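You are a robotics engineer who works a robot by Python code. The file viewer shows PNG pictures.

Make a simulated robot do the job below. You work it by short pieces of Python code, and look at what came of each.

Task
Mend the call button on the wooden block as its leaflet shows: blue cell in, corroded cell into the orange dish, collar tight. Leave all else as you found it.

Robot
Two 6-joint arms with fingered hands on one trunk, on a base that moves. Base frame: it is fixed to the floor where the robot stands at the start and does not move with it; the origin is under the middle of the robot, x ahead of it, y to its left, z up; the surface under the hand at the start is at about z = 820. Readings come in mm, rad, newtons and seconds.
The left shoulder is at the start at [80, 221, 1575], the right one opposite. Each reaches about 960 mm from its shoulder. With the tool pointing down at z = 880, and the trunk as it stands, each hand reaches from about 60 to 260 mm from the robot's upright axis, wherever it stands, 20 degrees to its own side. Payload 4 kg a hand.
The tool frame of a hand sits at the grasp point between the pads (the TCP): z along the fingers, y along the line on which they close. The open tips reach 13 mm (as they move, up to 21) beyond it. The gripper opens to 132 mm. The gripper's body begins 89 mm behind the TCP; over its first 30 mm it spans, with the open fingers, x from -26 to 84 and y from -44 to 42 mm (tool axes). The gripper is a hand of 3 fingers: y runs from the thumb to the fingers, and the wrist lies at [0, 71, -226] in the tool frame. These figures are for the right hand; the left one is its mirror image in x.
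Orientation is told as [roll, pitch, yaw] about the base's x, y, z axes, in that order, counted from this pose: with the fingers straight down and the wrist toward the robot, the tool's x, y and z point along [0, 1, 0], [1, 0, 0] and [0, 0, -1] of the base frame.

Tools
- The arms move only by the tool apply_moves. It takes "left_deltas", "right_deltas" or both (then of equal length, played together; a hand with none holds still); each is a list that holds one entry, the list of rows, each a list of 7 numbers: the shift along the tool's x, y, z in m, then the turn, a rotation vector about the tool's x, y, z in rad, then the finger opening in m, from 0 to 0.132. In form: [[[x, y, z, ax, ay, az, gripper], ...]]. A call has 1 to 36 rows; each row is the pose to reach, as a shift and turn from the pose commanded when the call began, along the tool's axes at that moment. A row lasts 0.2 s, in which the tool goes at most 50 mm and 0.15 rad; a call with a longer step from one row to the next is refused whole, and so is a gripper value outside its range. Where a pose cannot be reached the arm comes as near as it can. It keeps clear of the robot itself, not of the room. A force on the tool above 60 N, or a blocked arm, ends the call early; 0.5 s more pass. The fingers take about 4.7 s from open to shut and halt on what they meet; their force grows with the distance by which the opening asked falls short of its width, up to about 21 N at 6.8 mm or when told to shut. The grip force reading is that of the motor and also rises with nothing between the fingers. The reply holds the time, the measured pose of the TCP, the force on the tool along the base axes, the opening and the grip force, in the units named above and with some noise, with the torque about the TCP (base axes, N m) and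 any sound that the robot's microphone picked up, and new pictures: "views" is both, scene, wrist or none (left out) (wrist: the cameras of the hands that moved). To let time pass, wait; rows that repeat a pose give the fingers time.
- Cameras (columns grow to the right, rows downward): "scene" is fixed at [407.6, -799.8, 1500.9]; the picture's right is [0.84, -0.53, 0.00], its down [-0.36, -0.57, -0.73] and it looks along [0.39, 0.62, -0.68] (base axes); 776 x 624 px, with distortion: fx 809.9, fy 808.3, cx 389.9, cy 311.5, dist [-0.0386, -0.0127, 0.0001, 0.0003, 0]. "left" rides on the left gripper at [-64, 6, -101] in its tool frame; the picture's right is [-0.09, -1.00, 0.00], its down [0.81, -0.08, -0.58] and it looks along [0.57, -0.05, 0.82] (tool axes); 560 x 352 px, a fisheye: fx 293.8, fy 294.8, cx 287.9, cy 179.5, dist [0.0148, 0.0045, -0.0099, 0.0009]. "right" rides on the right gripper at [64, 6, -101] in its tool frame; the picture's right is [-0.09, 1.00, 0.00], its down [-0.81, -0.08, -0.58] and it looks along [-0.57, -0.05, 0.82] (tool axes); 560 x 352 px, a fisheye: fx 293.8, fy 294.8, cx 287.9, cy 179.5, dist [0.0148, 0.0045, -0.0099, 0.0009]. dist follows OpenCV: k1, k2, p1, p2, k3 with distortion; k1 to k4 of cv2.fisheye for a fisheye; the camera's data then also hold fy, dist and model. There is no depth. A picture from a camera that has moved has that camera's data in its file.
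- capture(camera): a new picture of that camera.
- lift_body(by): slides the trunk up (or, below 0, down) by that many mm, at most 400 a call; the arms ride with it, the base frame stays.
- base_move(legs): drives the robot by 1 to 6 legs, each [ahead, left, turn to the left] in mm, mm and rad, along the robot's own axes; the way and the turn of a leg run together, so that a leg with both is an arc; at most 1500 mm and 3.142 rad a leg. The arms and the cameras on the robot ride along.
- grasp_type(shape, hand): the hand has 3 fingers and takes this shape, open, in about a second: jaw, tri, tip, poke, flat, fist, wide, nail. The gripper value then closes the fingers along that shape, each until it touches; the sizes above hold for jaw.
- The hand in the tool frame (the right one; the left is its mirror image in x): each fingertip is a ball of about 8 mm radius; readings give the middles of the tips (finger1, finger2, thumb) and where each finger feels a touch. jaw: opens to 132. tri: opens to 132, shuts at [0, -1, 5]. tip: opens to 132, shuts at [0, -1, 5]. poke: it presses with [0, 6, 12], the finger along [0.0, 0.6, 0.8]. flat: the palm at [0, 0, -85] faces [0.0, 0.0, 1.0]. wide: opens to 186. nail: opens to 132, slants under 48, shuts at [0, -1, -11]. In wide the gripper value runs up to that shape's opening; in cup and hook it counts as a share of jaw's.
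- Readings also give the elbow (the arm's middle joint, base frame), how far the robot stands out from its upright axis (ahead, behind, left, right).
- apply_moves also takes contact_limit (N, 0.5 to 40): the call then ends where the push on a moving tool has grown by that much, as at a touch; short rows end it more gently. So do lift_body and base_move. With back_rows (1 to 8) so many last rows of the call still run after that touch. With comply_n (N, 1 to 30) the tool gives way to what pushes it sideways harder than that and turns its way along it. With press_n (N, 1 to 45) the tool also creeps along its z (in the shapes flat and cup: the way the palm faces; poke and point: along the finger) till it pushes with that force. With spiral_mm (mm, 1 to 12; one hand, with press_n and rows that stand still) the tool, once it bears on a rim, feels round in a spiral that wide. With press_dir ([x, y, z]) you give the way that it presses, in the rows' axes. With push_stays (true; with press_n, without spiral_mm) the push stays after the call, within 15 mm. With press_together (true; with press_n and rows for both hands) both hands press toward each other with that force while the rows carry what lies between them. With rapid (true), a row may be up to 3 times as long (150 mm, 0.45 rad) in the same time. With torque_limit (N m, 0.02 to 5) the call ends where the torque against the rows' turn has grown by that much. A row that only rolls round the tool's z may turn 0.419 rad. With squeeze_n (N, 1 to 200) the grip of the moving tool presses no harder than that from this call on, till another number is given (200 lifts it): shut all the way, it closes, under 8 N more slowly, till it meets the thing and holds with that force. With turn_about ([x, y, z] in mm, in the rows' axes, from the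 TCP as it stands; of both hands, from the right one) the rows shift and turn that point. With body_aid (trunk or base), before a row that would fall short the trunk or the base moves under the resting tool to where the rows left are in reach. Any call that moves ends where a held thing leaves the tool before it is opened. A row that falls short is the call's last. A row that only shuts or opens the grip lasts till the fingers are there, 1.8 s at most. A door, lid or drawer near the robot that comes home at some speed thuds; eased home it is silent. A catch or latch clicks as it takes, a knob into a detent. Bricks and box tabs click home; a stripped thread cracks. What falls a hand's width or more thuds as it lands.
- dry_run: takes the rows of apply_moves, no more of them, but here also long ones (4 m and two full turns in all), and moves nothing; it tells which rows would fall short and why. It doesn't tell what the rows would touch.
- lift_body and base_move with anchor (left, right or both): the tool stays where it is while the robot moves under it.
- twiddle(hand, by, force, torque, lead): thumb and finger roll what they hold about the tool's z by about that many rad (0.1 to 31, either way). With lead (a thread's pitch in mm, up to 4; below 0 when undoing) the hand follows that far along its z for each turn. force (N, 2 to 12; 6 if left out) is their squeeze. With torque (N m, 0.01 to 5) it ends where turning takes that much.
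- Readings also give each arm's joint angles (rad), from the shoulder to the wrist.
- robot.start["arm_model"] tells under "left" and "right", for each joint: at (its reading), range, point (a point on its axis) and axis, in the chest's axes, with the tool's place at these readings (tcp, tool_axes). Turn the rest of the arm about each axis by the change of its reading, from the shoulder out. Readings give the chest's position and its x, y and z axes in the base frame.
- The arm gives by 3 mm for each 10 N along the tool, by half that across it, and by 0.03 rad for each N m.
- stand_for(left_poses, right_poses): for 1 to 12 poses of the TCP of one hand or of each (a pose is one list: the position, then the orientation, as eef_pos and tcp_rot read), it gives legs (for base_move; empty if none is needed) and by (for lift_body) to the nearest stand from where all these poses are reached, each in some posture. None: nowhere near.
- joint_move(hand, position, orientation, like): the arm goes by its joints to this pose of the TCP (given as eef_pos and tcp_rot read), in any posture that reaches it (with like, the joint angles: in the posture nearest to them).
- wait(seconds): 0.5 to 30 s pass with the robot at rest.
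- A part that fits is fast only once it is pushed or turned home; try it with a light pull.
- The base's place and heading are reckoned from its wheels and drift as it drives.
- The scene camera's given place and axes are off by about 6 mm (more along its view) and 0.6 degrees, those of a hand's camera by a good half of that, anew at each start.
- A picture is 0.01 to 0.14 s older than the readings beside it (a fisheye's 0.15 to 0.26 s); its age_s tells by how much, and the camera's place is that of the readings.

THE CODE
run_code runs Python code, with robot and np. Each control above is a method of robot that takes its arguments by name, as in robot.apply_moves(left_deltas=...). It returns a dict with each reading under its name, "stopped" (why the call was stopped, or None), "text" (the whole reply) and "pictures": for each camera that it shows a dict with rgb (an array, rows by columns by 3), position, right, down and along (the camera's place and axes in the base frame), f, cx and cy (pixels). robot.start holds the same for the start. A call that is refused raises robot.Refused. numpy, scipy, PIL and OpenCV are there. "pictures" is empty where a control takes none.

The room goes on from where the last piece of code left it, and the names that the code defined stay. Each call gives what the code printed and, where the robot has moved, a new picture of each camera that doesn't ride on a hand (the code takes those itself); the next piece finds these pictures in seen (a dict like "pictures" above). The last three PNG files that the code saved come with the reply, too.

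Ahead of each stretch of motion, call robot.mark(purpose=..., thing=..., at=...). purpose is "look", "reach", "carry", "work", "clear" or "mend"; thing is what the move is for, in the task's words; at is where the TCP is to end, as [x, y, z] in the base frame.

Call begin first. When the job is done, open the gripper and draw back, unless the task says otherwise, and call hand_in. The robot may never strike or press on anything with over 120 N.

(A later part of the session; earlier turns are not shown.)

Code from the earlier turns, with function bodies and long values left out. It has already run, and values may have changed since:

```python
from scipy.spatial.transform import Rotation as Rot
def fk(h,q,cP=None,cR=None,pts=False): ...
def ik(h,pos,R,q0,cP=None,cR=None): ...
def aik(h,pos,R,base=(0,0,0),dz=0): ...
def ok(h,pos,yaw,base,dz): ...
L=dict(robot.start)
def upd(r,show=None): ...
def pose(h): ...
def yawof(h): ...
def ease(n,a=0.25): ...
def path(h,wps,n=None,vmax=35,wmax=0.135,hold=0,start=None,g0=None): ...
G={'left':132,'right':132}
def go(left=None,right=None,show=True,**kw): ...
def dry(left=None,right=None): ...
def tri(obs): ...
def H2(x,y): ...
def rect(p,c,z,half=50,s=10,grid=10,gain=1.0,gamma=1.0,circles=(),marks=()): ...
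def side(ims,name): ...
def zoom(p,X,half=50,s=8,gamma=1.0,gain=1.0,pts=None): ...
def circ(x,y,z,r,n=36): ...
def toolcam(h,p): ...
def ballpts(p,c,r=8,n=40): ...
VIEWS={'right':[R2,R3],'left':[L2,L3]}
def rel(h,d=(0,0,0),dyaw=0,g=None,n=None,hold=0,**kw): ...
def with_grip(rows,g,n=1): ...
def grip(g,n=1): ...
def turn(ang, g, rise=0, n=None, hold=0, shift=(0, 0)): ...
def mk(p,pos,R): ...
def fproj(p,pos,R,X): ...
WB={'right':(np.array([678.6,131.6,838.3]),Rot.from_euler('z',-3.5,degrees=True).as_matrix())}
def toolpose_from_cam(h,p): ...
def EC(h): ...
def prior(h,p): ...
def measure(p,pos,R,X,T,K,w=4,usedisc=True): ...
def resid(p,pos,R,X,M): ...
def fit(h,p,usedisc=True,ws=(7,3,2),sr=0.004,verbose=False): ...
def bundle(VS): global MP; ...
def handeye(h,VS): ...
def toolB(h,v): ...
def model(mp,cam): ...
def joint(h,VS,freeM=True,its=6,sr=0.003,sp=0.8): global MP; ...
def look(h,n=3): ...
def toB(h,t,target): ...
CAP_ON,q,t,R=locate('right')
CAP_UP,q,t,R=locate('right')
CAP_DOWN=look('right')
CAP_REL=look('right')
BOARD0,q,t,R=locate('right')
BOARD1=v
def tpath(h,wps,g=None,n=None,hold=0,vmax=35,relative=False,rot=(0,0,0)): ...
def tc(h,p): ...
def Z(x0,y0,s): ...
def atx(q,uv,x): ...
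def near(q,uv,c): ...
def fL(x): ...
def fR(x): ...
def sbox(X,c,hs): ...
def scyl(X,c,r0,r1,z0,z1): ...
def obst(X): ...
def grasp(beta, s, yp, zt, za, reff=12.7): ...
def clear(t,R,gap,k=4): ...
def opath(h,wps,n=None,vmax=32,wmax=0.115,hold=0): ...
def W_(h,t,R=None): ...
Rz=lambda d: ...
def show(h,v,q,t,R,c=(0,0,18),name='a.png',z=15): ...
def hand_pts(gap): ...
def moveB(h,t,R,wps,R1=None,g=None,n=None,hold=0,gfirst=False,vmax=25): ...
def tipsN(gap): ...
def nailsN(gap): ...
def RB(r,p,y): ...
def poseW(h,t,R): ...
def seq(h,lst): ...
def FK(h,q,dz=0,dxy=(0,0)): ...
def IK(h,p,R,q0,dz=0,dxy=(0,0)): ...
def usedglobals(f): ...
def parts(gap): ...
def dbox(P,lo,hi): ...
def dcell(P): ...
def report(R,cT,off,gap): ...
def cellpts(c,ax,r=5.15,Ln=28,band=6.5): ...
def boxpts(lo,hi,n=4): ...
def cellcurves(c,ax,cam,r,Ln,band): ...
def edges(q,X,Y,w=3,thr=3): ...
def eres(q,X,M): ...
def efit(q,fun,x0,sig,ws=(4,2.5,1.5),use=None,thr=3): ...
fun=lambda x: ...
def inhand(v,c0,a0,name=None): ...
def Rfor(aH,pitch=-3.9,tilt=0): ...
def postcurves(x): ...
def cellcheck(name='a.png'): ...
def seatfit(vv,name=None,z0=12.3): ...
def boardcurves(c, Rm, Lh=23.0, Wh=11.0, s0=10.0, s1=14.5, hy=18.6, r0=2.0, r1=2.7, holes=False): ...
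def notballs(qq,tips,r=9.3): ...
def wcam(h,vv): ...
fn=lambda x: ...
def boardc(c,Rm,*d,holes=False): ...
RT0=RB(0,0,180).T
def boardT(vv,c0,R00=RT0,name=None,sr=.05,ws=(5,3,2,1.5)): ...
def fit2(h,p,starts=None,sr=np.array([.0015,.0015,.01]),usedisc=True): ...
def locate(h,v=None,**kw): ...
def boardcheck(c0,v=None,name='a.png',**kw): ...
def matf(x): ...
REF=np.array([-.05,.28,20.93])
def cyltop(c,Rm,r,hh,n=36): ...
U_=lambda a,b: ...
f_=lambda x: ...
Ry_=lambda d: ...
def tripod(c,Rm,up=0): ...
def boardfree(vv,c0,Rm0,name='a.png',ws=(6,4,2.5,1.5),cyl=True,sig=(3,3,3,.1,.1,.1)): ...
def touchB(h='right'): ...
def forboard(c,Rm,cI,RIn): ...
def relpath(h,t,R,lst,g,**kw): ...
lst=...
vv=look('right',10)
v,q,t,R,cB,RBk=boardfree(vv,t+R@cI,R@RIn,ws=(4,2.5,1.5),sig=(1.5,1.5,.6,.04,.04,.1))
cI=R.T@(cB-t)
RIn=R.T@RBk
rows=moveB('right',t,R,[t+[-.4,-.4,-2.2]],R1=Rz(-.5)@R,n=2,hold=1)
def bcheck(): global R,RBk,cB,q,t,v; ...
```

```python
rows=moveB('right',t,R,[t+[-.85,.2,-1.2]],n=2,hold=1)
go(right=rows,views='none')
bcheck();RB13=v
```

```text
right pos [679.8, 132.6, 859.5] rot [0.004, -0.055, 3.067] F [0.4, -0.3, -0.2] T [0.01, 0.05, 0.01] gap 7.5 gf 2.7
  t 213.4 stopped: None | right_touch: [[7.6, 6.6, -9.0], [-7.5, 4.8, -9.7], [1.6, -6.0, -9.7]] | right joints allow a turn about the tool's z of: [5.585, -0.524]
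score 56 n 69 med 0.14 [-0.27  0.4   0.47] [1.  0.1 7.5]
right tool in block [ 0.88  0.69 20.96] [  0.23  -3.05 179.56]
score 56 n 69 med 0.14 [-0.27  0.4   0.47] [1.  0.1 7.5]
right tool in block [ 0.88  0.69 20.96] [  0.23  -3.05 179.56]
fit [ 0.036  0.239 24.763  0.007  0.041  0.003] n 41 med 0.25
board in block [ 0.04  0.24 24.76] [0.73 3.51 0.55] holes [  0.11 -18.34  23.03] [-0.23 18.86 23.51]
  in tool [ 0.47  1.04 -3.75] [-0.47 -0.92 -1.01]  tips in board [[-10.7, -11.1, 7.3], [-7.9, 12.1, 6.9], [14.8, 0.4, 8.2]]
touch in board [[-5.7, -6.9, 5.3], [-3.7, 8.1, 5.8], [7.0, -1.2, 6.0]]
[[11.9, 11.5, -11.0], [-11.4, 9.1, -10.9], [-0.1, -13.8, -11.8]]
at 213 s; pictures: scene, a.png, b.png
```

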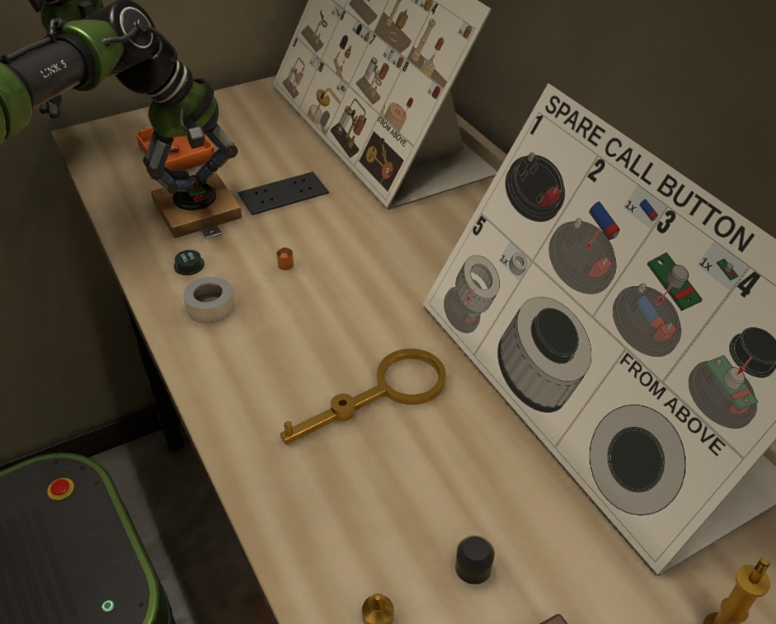

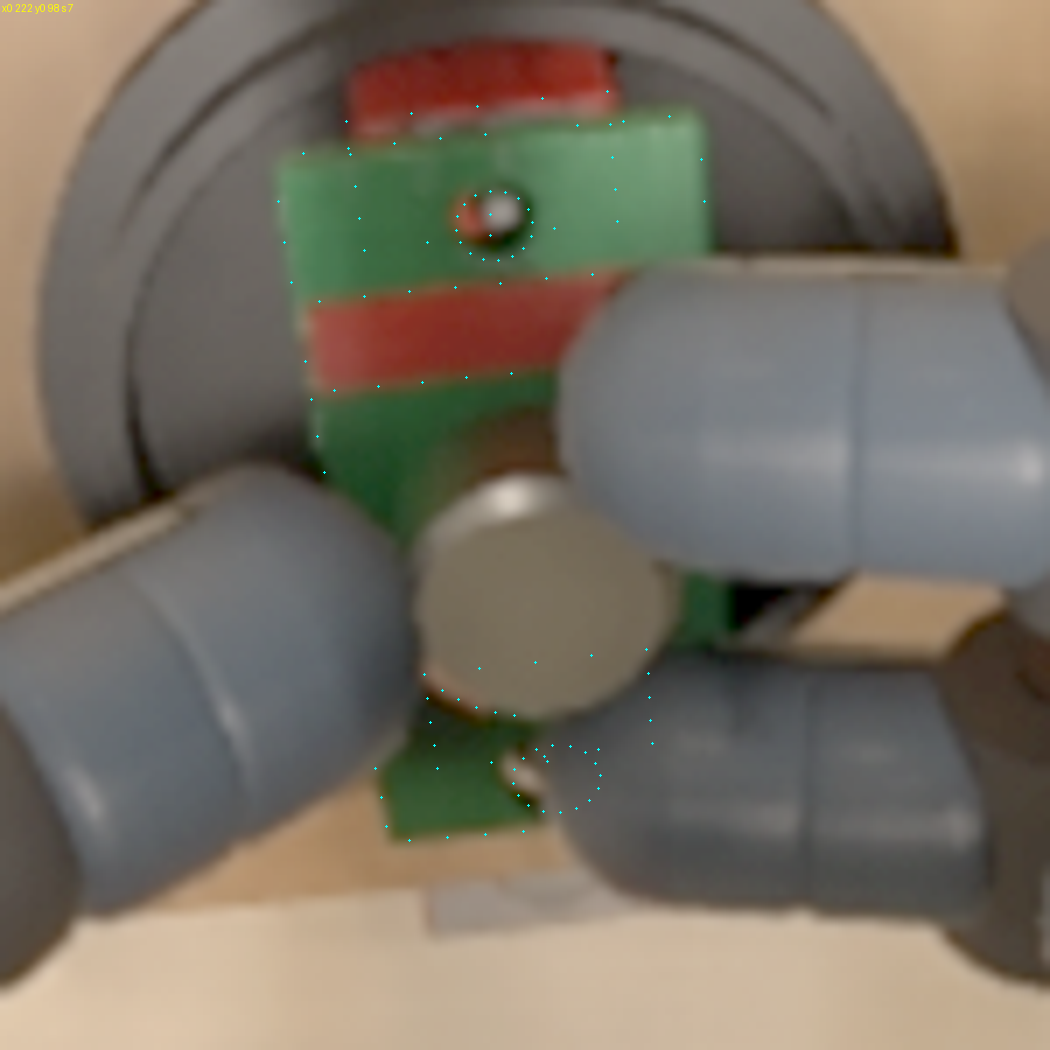

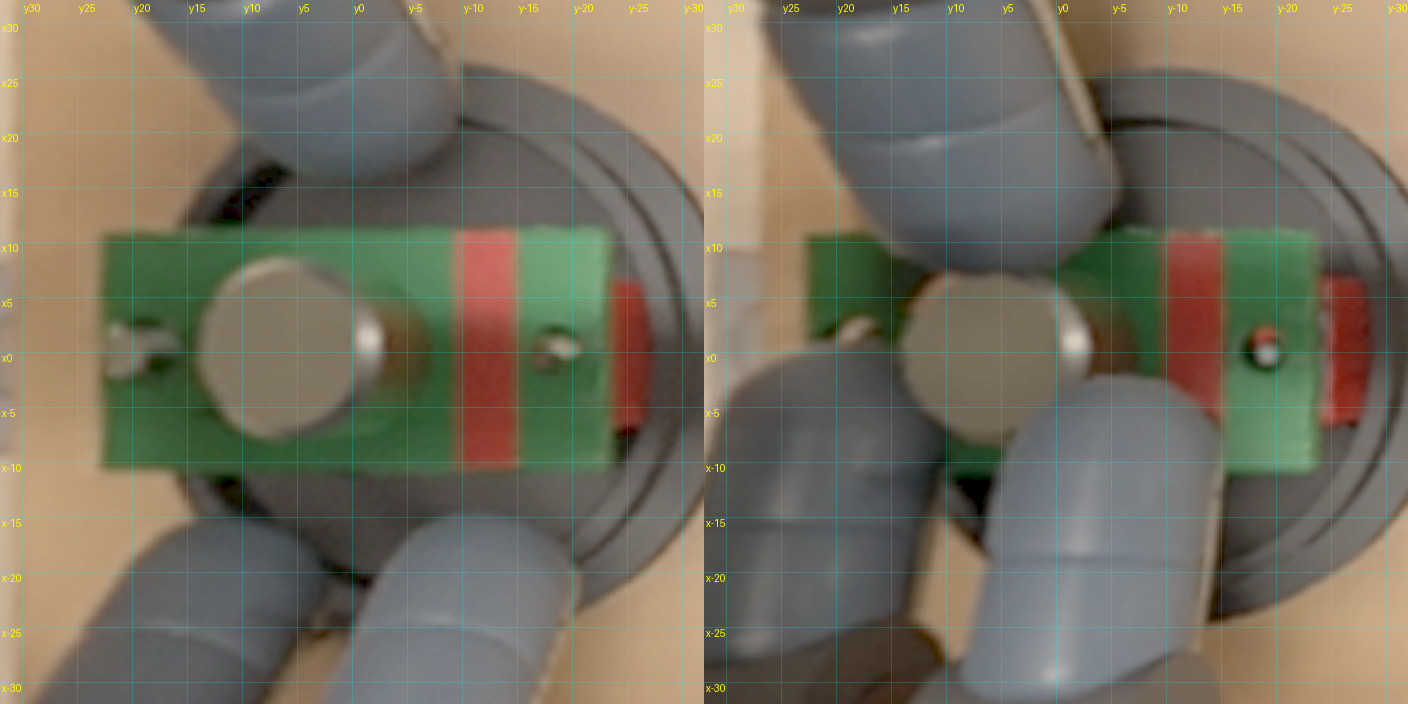

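```python
rows=moveB('right',t,R,[t+[-.1,0,-5.2]],n=5,hold=1)
go(right=rows,contact_limit=4,views='none')
bcheck();RB14=v
```

```text
right pos [679.2, 132.8, 857.4] rot [0.004, -0.055, 3.067] F [0.3, 0.0, -0.3] T [0.03, 0.01, 0.02] gap 6.8 gf 4.4
  t 215.3 stopped: stopped in row 6 (right hand): the force on the tool changed by as much as was asked; the commanded pose now lies on the row's line, as far along as the tool got | right_touch: [[7.4, 6.7, -8.7], [-8.0, 5.0, -9.0], [0.4, -7.3, -9.0]] | right joints allow a turn about the tool's z of: [5.585, -0.524] | stopped in row 6 (right hand): the force on the tool changed by as much as was asked; the commanded pose now lies on the row's line, as far along as the tool got
score 54 n 68 med 0.14 [0.56 0.36 0.46] [ 1.2 -0.1  9.7]
right tool in block [ 0.68  0.12 17.67] [  0.22  -3.06 179.59]
score 54 n 68 med 0.14 [0.56 0.36 0.46] [ 1.2 -0.1  9.7]
right tool in block [ 0.68  0.12 17.67] [  0.22  -3.06 179.59]
fit [-0.609 -0.142 21.251 -0.003  0.038 -0.004] n 43 med 0.31
board in block [-0.61 -0.14 21.25] [0.18 3.39 0.13] holes [ -0.66 -18.74  19.69] [-0.74 18.46 19.81]
  in tool [ 0.28  1.48 -3.51] [-0.32 -0.37 -0.55]  tips in board [[-10.2, -11.5, 7.5], [-7.6, 11.8, 7.3], [14.7, 0.4, 8.5]]
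touch in board [[-5.3, -7.0, 5.2], [-3.5, 8.3, 5.4], [8.7, -0.2, 5.5]]
[[11.9, 11.5, -11.0], [-11.4, 9.1, -10.9], [-0.2, -13.3, -11.9]]
at 215 s; pictures: scene, a.png, b.png
```

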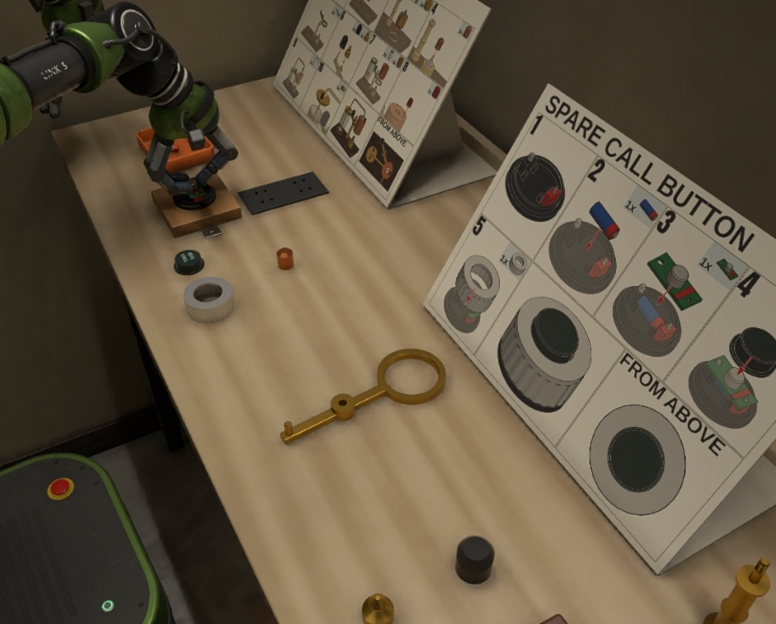

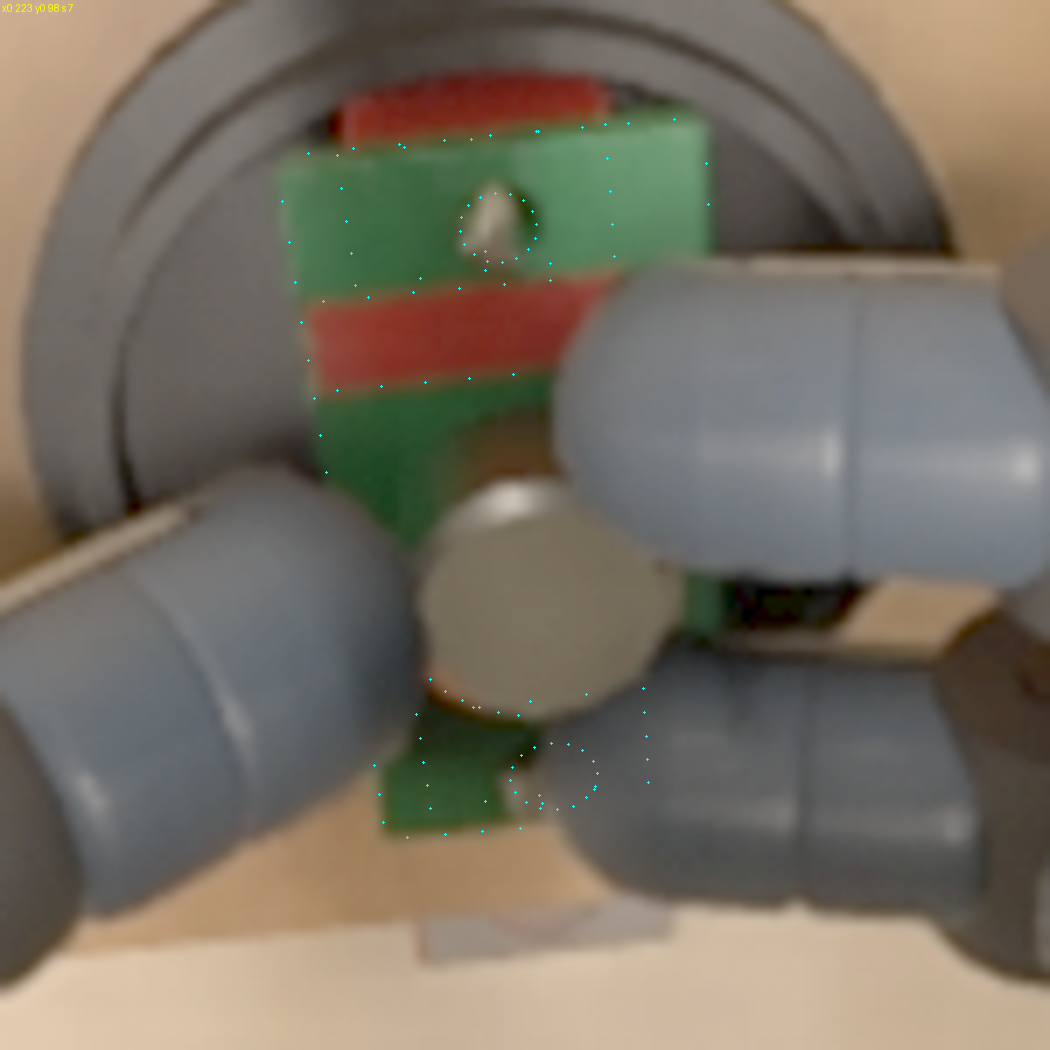

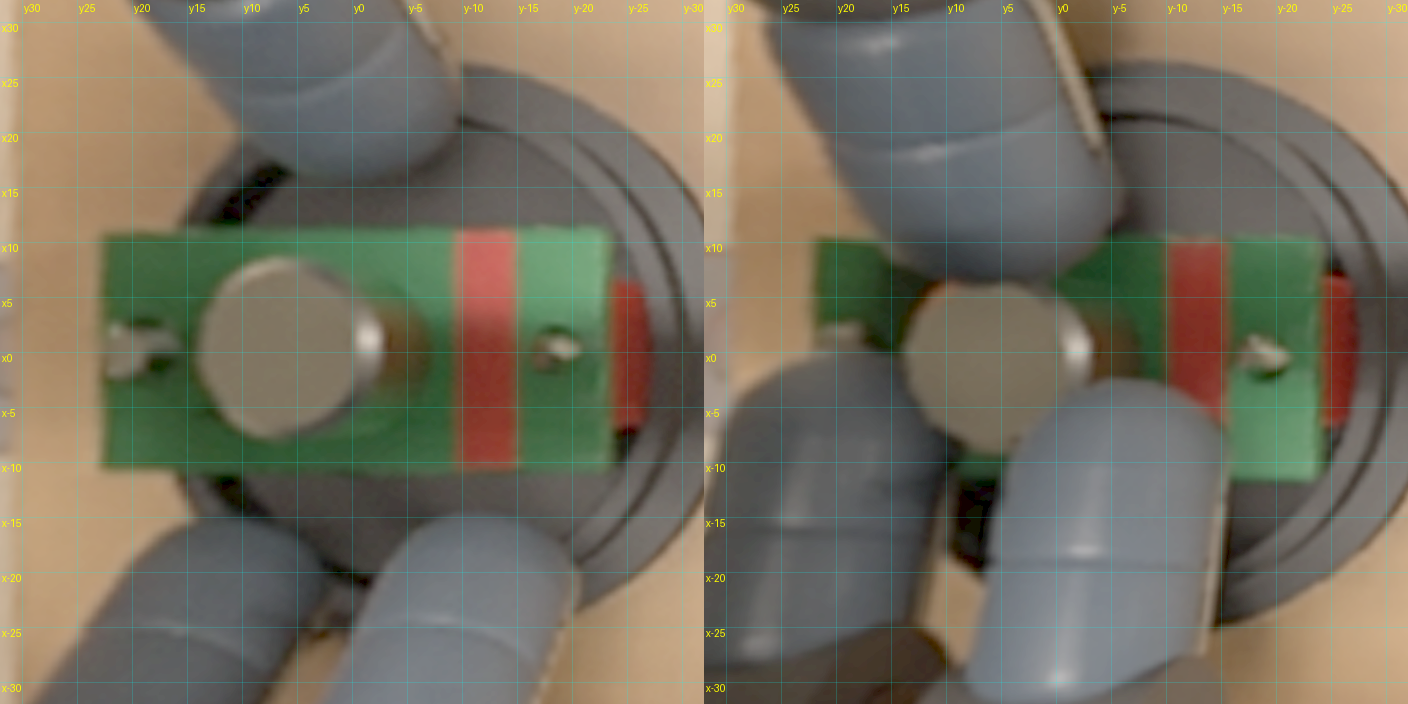

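```python
robot.mark(purpose='clear',thing='board',at=[float(a) for a in W_('right',(0,-1,49))])
rows=grip(18,1)+relpath('right',t,R,[(t+[0,0,10],R),(np.array([0,-1,49.]),RB(0,0,180))],40,n=6,hold=1)
for i,r in enumerate(rows): rows[i]=r[:6]+[min(18+5*i,46)/1000]
go(right=rows,views='none')
v,q,t,R,cB,RBk=boardfree(look('right',10),REF,np.eye(3),ws=(4,2.5,1.5));RB15=v
side([rect(mk(BOARD0,*BOARD0['B']),(0,0),21,32,11,5,gamma=.5,gain=1.15),rect(q,(0,0),21,32,11,5,gamma=.5,gain=1.15)],'b.png')
LP2=look('left',10)
side([zoom(VIEWS['left'][16],(249,290),28,12,gamma=.45,gain=1.2),zoom(LP2,(249,290),28,12,gamma=.45,gain=1.2)],'a.png')
side([zoom(k,(290,170),80,3,gamma=.5,gain=1.15) for k in(CAP_ON,CAP_DOWN,CAP_REL)],'c.png')
```

```text
right pos [679.3, 131.8, 888.0] rot [0.001, -0.002, 3.074] F [-0.2, 0.0, -0.4] T [0.03, 0.02, 0.01] gap 45.5 gf 0.1
  t 217.7 stopped: None | right joints allow a turn about the tool's z of: [1.92, -0.524]
score 75 n 91 med 0.14 [-0.09  0.44 -0.75] [1.4 0.4 9.2]
right tool in block [-1.01  0.15 47.85] [   0.02   -0.   -179.94]
fit [-0.631 -0.632 22.009 -0.023 -0.017 -0.002] n 94 med 0.32
board in block [-0.63 -0.63 22.01] [-1.32 -0.96 -0.14] holes [ -0.65 -19.26  20.94] [-0.56 17.93 20.08]
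  in tool [ 0.77 -0.38 25.84] [0.96 1.3  0.19]  tips in board [[-30.3, -11.0, 37.0], [-30.7, 11.4, 37.9], [32.4, -0.7, 37.8]]
at 218 s; pictures: scene, b.png, a.png, c.png
```

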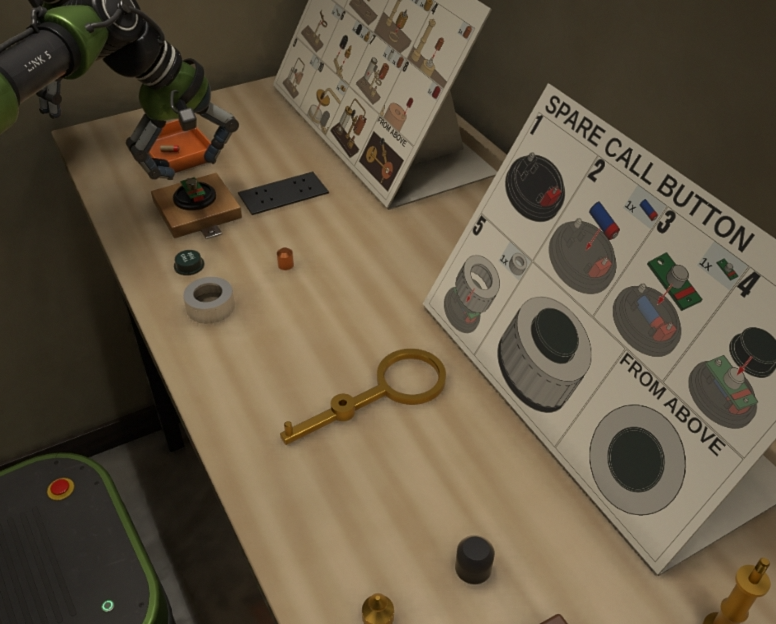

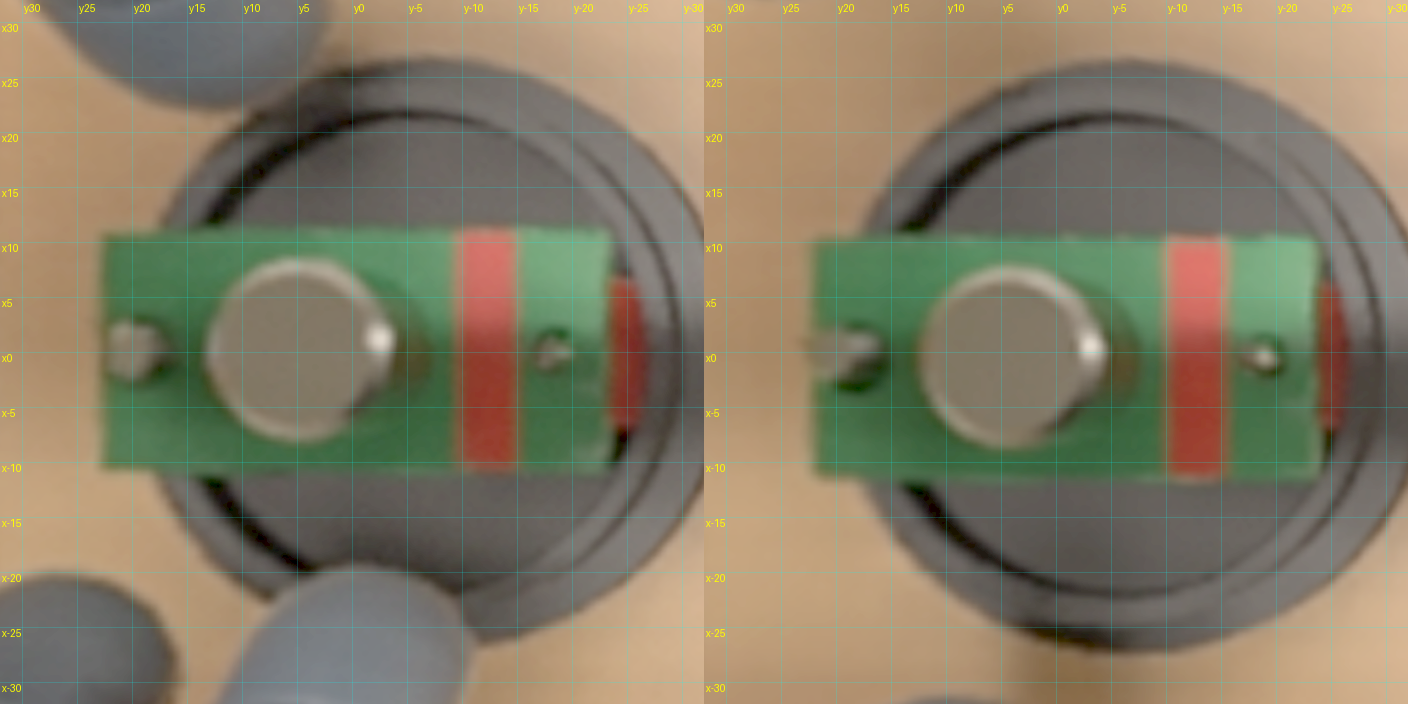

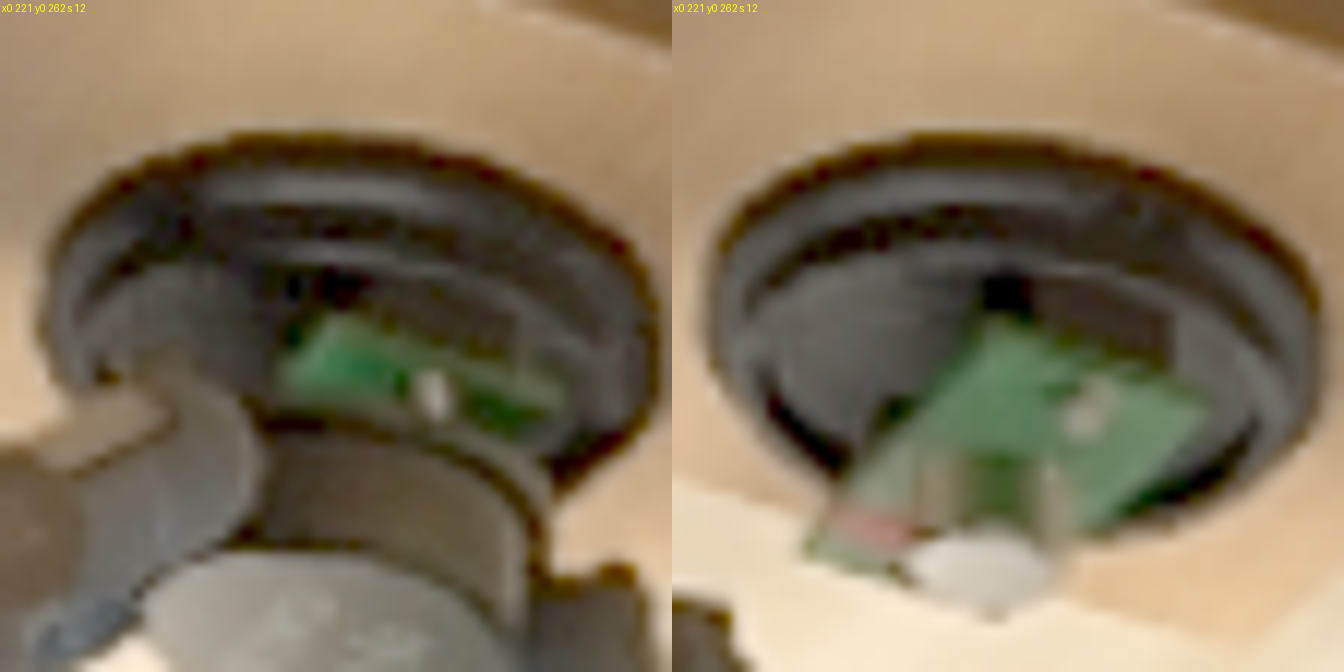

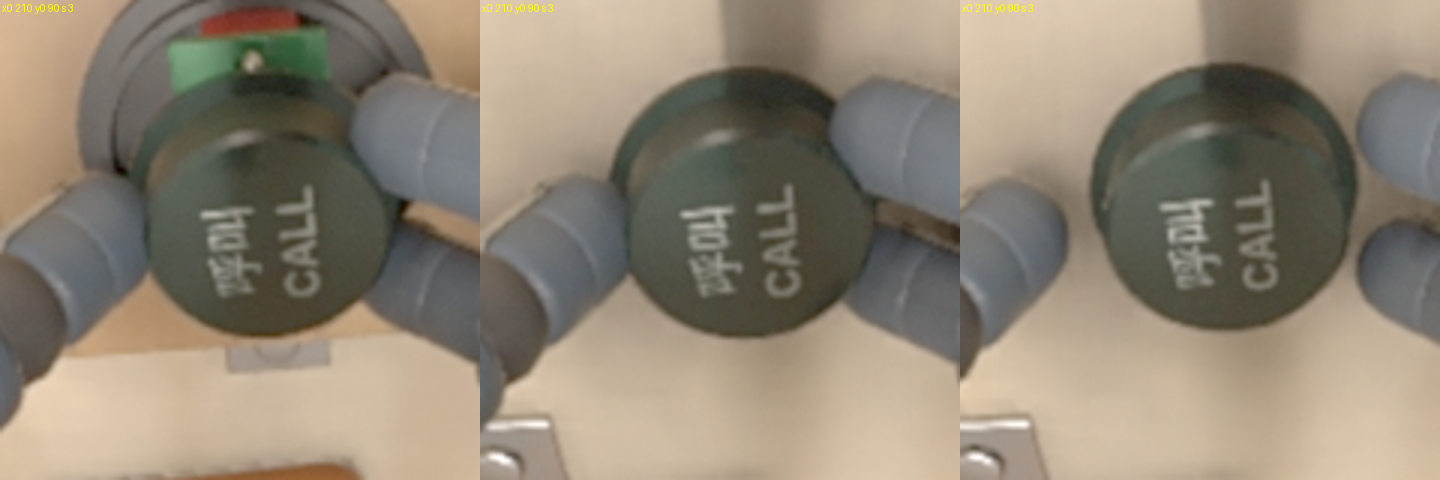

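```python
robot.mark(purpose='reach',thing='cap',at=[622.2,20.8,835.6])
upd(robot.grasp_type(shape='jaw',hand='right'),'right');G['right']=132
Rc_=RB(0,0,176.3)
rows=opath('right',[(np.array([635,45,876.]),Rc_,60),(np.array([622.2,20.8,853.]),Rc_,44)],n=16,hold=2)
rows=[r[:6]+[max(44,132-5.6*(i+1))/1000] for i,r in enumerate(rows)]
go(right=rows,views='none')
C1=look('right',8)
def capcurves(c,Rm,camp,rt=17.,rf=20.5,hf=11.,hb=14.):
    cl=Rm.T@(camp-c);a0=np.arctan2(cl[1],cl[0])
    f=lambda th,r,z:c+np.c_[r*np.cos(th),r*np.sin(th),z+0*th]@Rm.T
    far=a0+np.pi+np.linspace(-1.45,1.45,25);nr=a0+np.linspace(-1.3,1.3,23)
    X=[f(far,rt,-.5),f(nr,rf,-hb)];Y=[f(far+.01,rt,-.5),f(nr+.01,rf,-hb)]
    return np.vstack(X),np.vstack(Y),np.r_[np.zeros(25),np.ones(23)]
vv,qq,t_,R_=locate('right',dict(CAP_ON));camp=np.array(qq['position'])
xc,M=efit(qq,lambda x:capcurves(np.array([x[0],0,x[1]]),np.eye(3),camp,x[2],x[3],11,x[4]),[0,37.5,17,20.5,14],[2,2,2,2,3],use=notballs(qq,t_+vv['tips']@R_.T),ws=(5,3,2,1.5))
CD=dict(rt=xc[2],rf=xc[3],hb=xc[4]);CAPREF=np.array([xc[0],0,xc[1]])
def capT(vv,c0,name=None,sr=.004,ws=(6,3,2,1.5)):
    qt=tc('right',vv);cp=np.array(qt['position']);fn=lambda x:capcurves(x[:3],Rot.from_rotvec([x[3],x[4],0]).as_matrix()@RT0,cp,**CD)
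    xx,M=efit(qt,fn,[*c0,0,0],[3,3,3,sr,sr],use=notballs(qt,vv['tips']),ws=ws)
    if name: zoom(qt,xx[:3]+[0,0,4],75,6,gamma=.5,gain=1.15,pts=fn(xx)[0][M[:,0].astype(int)]).save(name)
    return xx[:3]
for k in(CAP_ON,CAP_UP,CAP_DOWN,CAP_REL):capT(k,[0,1.3,0],'b.png')
cc=capT(C1,[0,1.3,L['right_eef_pos'][2]-835],'a.png',ws=(8,5,3,1.5))
```

```text
right pos [679.2, 131.8, 887.9] rot [0.001, -0.002, 3.074] F [-0.4, 0.4, -0.1] T [0.04, 0.01, 0.04] gap 130.5 gf 0.1
  t 218.6 stopped: None | 
right pos [622.4, 20.5, 852.6] rot [0.001, -0.002, 3.074] F [0.7, -0.6, -0.6] T [-0.02, -0.01, -0.01] gap 44.4 gf 0.1
  t 222.4 stopped: None | left_mean force: [-0.16, 0.06, 0.19] | right_mean force: [-0.2, 0.14, 0.06] | right joints allow a turn about the tool's z of: [1.92, -0.349]
score 61 n 72 med 0.16 [ 0.71  0.35 -0.5 ] [1.1 0.1 9. ]
right tool in block [ 1.3  -0.23 36.97] [  -0.49    0.01 -179.95]
fit [-0.162 39.11  16.275 19.876 13.893] n 34 med 0.24
fit [-0.032  1.5   -2.27  -0.001 -0.   ] n 32 med 0.19
fit [-1.577  1.486 -0.553  0.     0.001] n 36 med 0.18
fit [ 0.243  1.688 -2.794 -0.001 -0.   ] n 36 med 0.15
fit [ 0.122  1.705 -1.019 -0.    -0.   ] n 47 med 0.21
fit [ 0.284  1.189 16.449  0.    -0.   ] n 48 med 0.16
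at 222 s; pictures: scene, b.png, a.png
```

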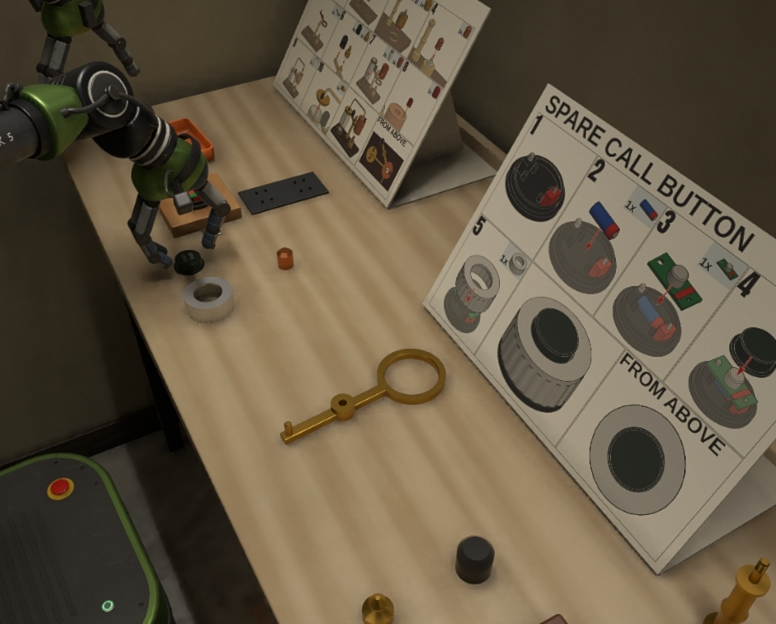

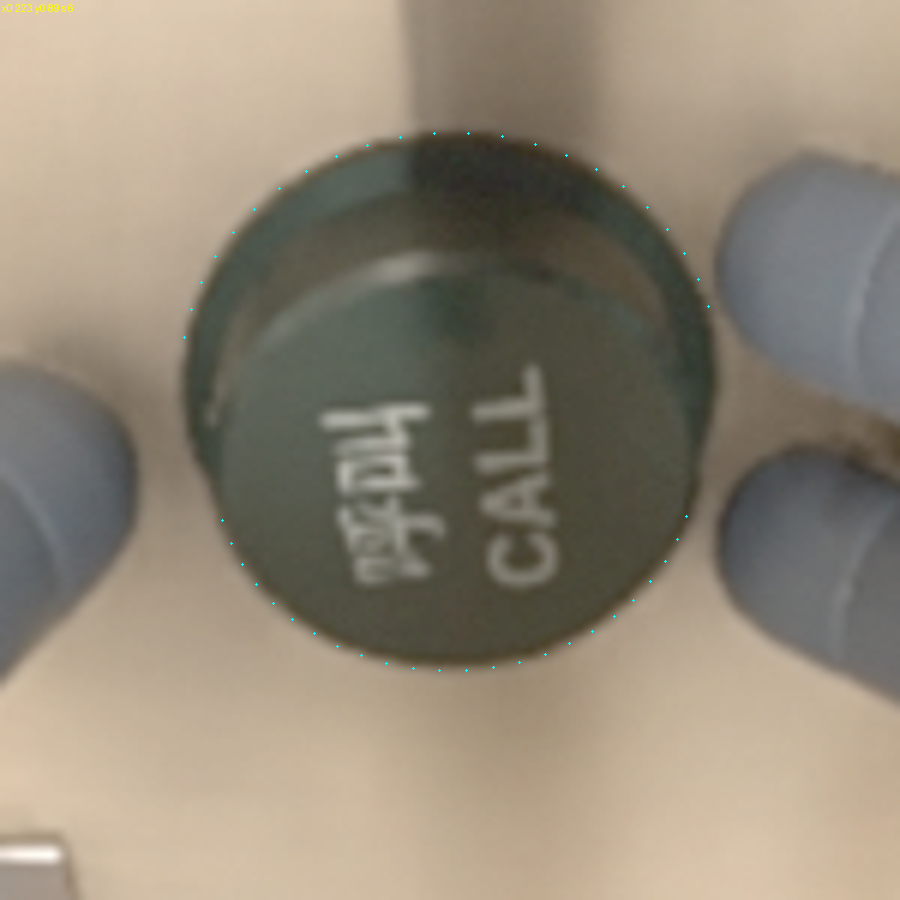

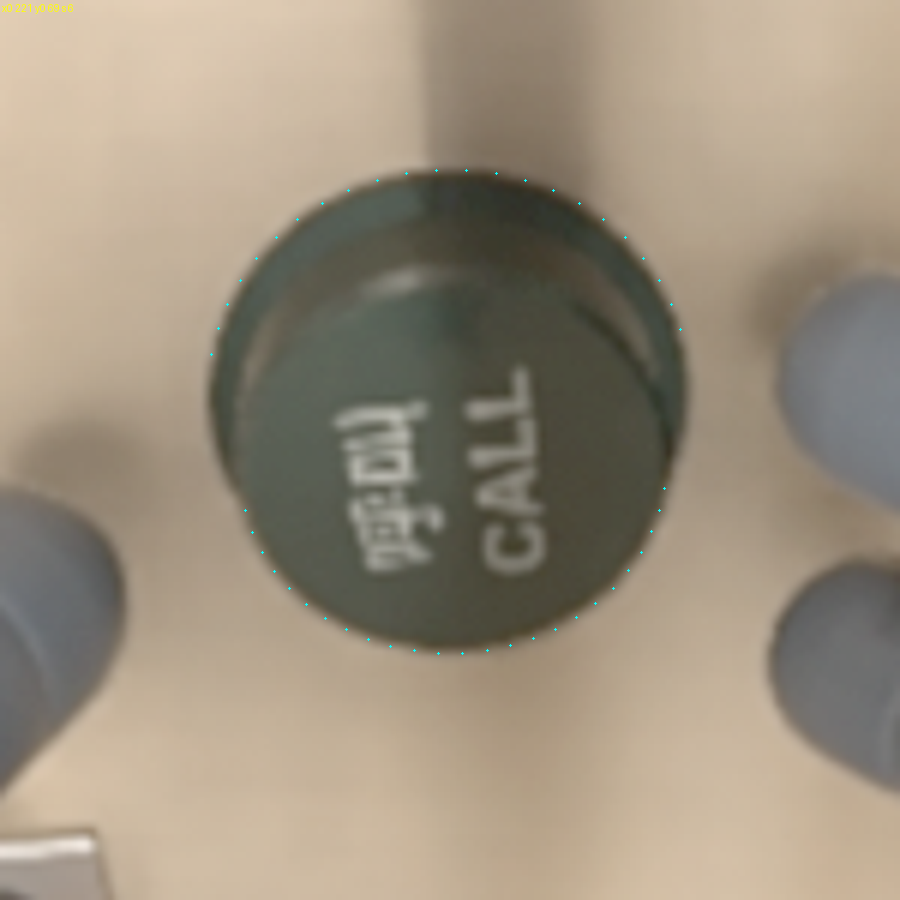

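```python
rows=[[.0002*u,-.0003*u,.0170*u,0,0,0,(44-5*u)/1000] for u in ease(5)];rows=[[float(a) for a in r] for r in rows]
go(right=rows,contact_limit=4,views='none')
go(right=grip(0,2),squeeze_n=6,views='none')
C2=look('right',8);cc=capT(C2,[0,1.5,-.5],'a.png');print(L['right_fingertips'])
```

```text
right pos [622.6, 21.0, 834.8] rot [0.001, -0.002, 3.074] F [-0.2, -0.7, 0.9] T [0.02, -0.01, 0.0] gap 40.4 gf 0.0
  t 224.0 stopped: None | right joints allow a turn about the tool's z of: [2.269, -0.349]
right pos [622.2, 20.9, 834.5] rot [0.001, -0.002, 3.074] F [0.2, 0.2, -0.2] T [0.01, 0.02, 0.0] gap 28.1 gf 4.3
  t 225.4 stopped: None | left_mean force: [-0.05, -0.06, 0.18] | right_mean force: [0.19, -0.15, 0.21] | right_touch: [[8.5, 16.7, 5.1], [-7.9, 16.6, 4.8], [-1.0, -14.7, 3.7]] | right joints allow a turn about the tool's z of: [2.269, -0.349]
fit [-0.143  2.188 -0.877 -0.001 -0.   ] n 35 med 0.09
[[12.5, 22.4, 5.4], [-11.6, 22.8, 4.6], [-0.8, -22.4, 4.4]]
at 225 s; pictures: scene, a.png
```

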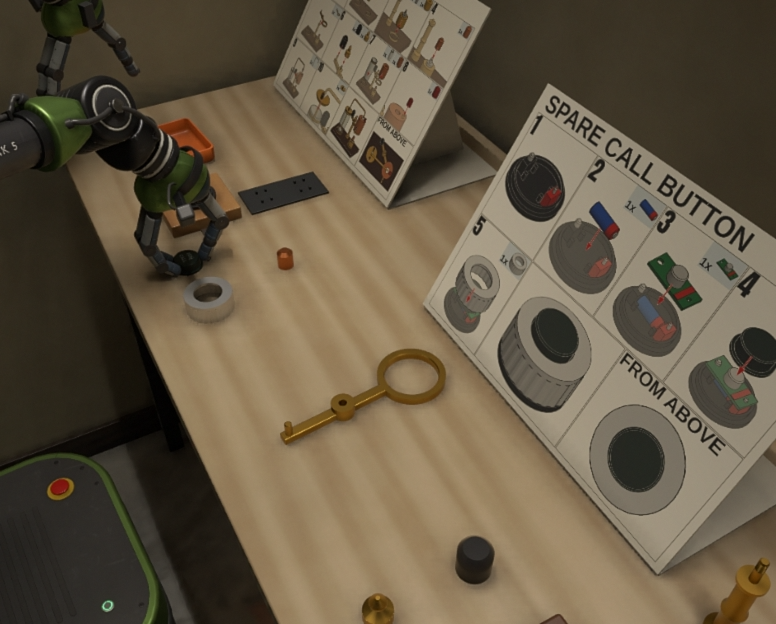

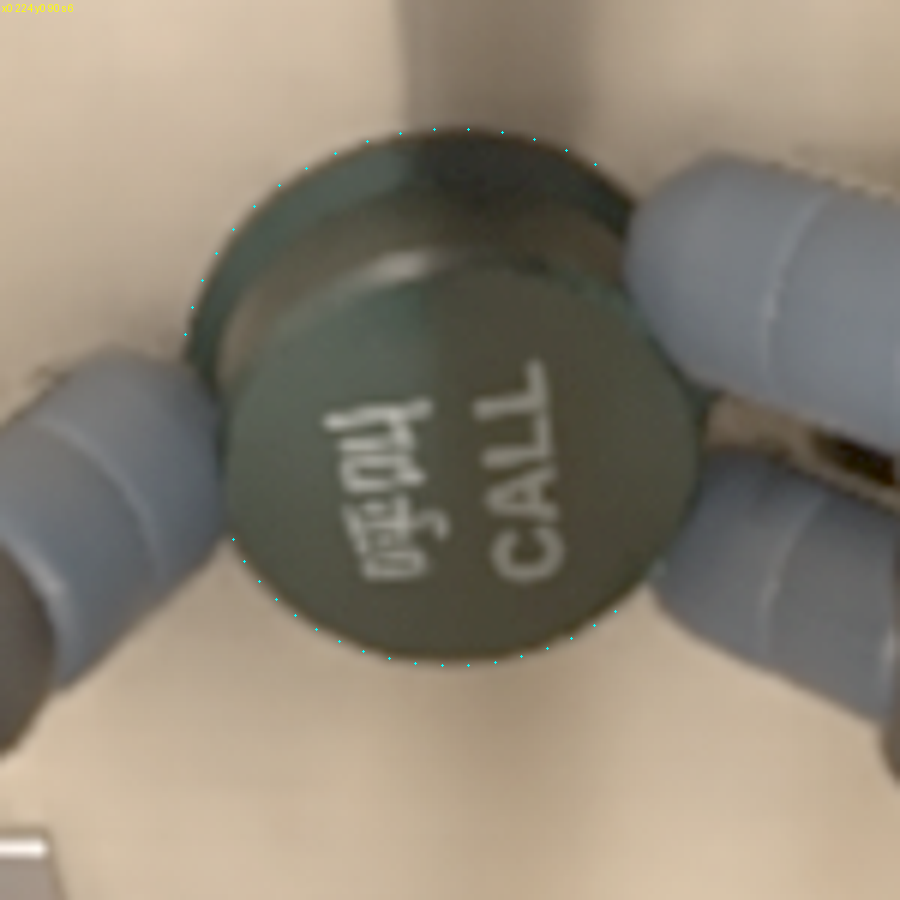

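```python
CAPT=np.array([-.65,-.35,39.1]);Rcb=RB(0,0,180)
tc_=CAPT+[0,0,9.5]-Rcb@cc;pw,Rw=W_('right',tc_+[-.5,-.6,0],RB(0,0,179.5))
robot.mark(purpose='carry',thing='cap',at=[float(a) for a in W_('right',CAPT-Rcb@cc)])
rows=opath('right',[(np.array([623.5,24,858.]),Rc_,0),(np.array([645,65,886.]),Rc_,0),(pw,Rw,0)],n=9,hold=2)
go(right=rows,views='none')
def capcheck():
    global v,q,t,R,cc
    v,q,t,R=locate('right',look('right',10));cc=capT(v,cc,'a.png',ws=(3,2,1.5));print('cap in block',(t+R@cc).round(2),'target',CAPT)
capcheck();C3=v
```

```text
right pos [678.5, 131.7, 887.5] rot [-0.004, 0.002, 3.082] F [-0.9, 0.3, -0.3] T [0.01, -0.04, 0.04] gap 28.1 gf 4.1
  t 227.9 stopped: None | left_mean force: [0.28, -0.16, -0.1] | right_mean force: [0.25, 0.07, 0.26] | right_touch: [[8.2, 16.7, 4.3], [-7.7, 17.0, 5.3], [-0.9, -14.6, 3.8]] | right joints allow a turn about the tool's z of: [1.92, -0.524]
score 61 n 69 med 0.11 [0.09 0.28 0.09] [0.4 0.3 8.9]
right tool in block [-0.58 -0.57 49.92] [  -0.26    0.27 -179.6 ]
fit [-1.74   1.992  1.061 -0.001  0.   ] n 31 med 0.11
cap in block [-2.58  1.16 48.86] target [-0.65 -0.35 39.1 ]
at 228 s; pictures: scene, a.png
```

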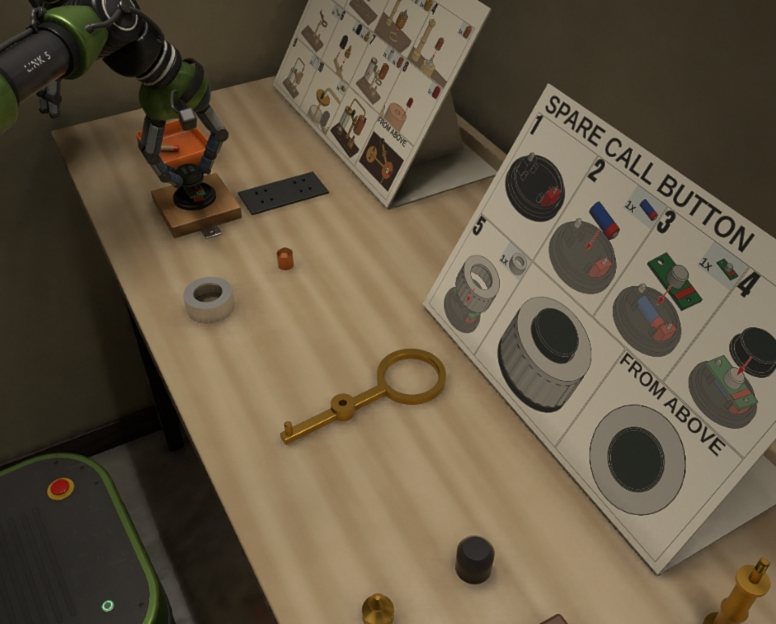

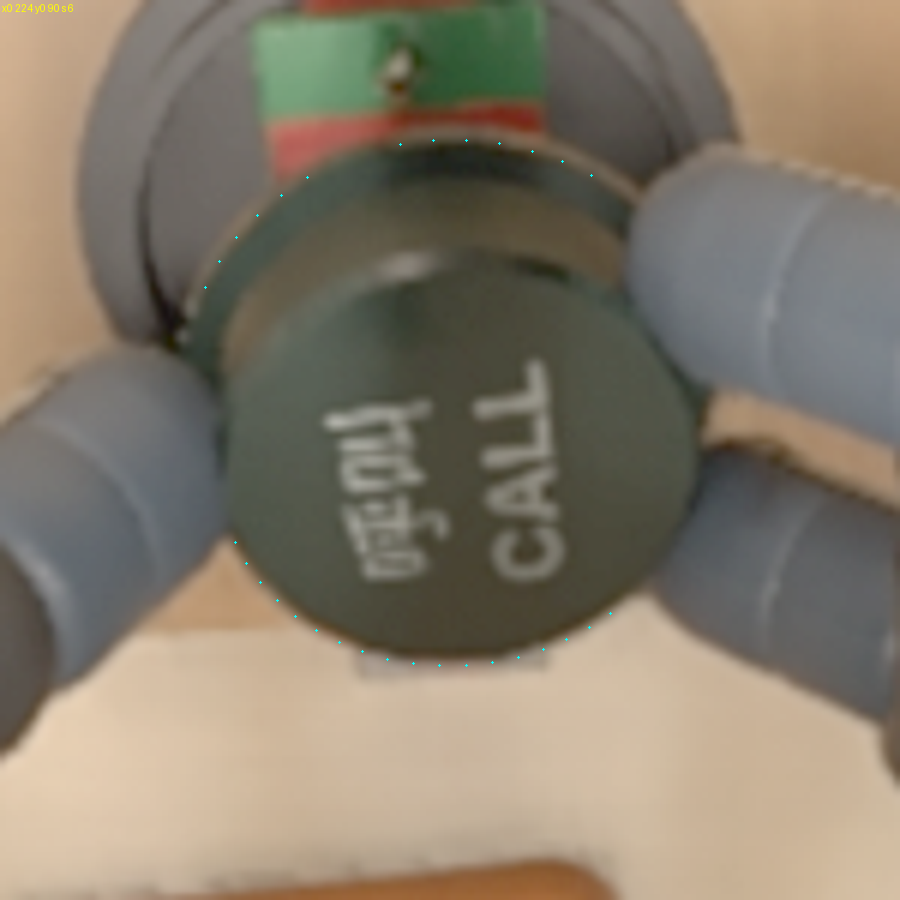

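```python
CC=np.array([-.14,2.15,-.88])
def capcheck():
    global v,q,t,R
    v,q,t,R=locate('right',look('right',10));capT(v,CC,'a.png',ws=(2,1.2));print('cap in block',(t+R@CC).round(2),'target',CAPT)
d=CAPT+[0,0,6.2]-(t+R@CC);print(d)
go(right=moveB('right',t,R,[t+d*[.85,.85,.5],t+d*[.95,1,1]],n=3,hold=1),views='none')
capcheck();C4=v
d=CAPT-(t+R@CC)
if np.hypot(*d[:2])<.6:
    go(right=moveB('right',t,R,[t+[d[0]*.5,d[1]*.5,-1],t+[d[0]*.5,d[1]*.5,d[2]-1.5]],n=7,hold=1),contact_limit=4,views='none')
    capcheck();C5=v
```

```text
[ 2.086  0.099 -5.495]
right pos [681.3, 130.9, 882.2] rot [-0.004, 0.002, 3.082] F [0.7, 0.6, 0.6] T [0.02, 0.01, 0.03] gap 28.1 gf 4.1
  t 228.9 stopped: None | right_touch: [[7.0, 17.0, 4.7], [-7.6, 17.1, 4.9], [-0.9, -14.9, 3.7]] | right joints allow a turn about the tool's z of: [2.094, -0.524]
score 63 n 72 med 0.12 [ 0.73  0.56 -1.03] [ 0.8  0.1 10.9]
right tool in block [ 2.57 -1.25 44.65] [  -0.31    0.15 -179.56]
fit [-1.272  2.076  0.519  0.     0.001] n 35 med 0.35
cap in block [ 0.41 -1.13 45.53] target [-0.65 -0.35 39.1 ]
at 229 s; pictures: scene, a.png
```

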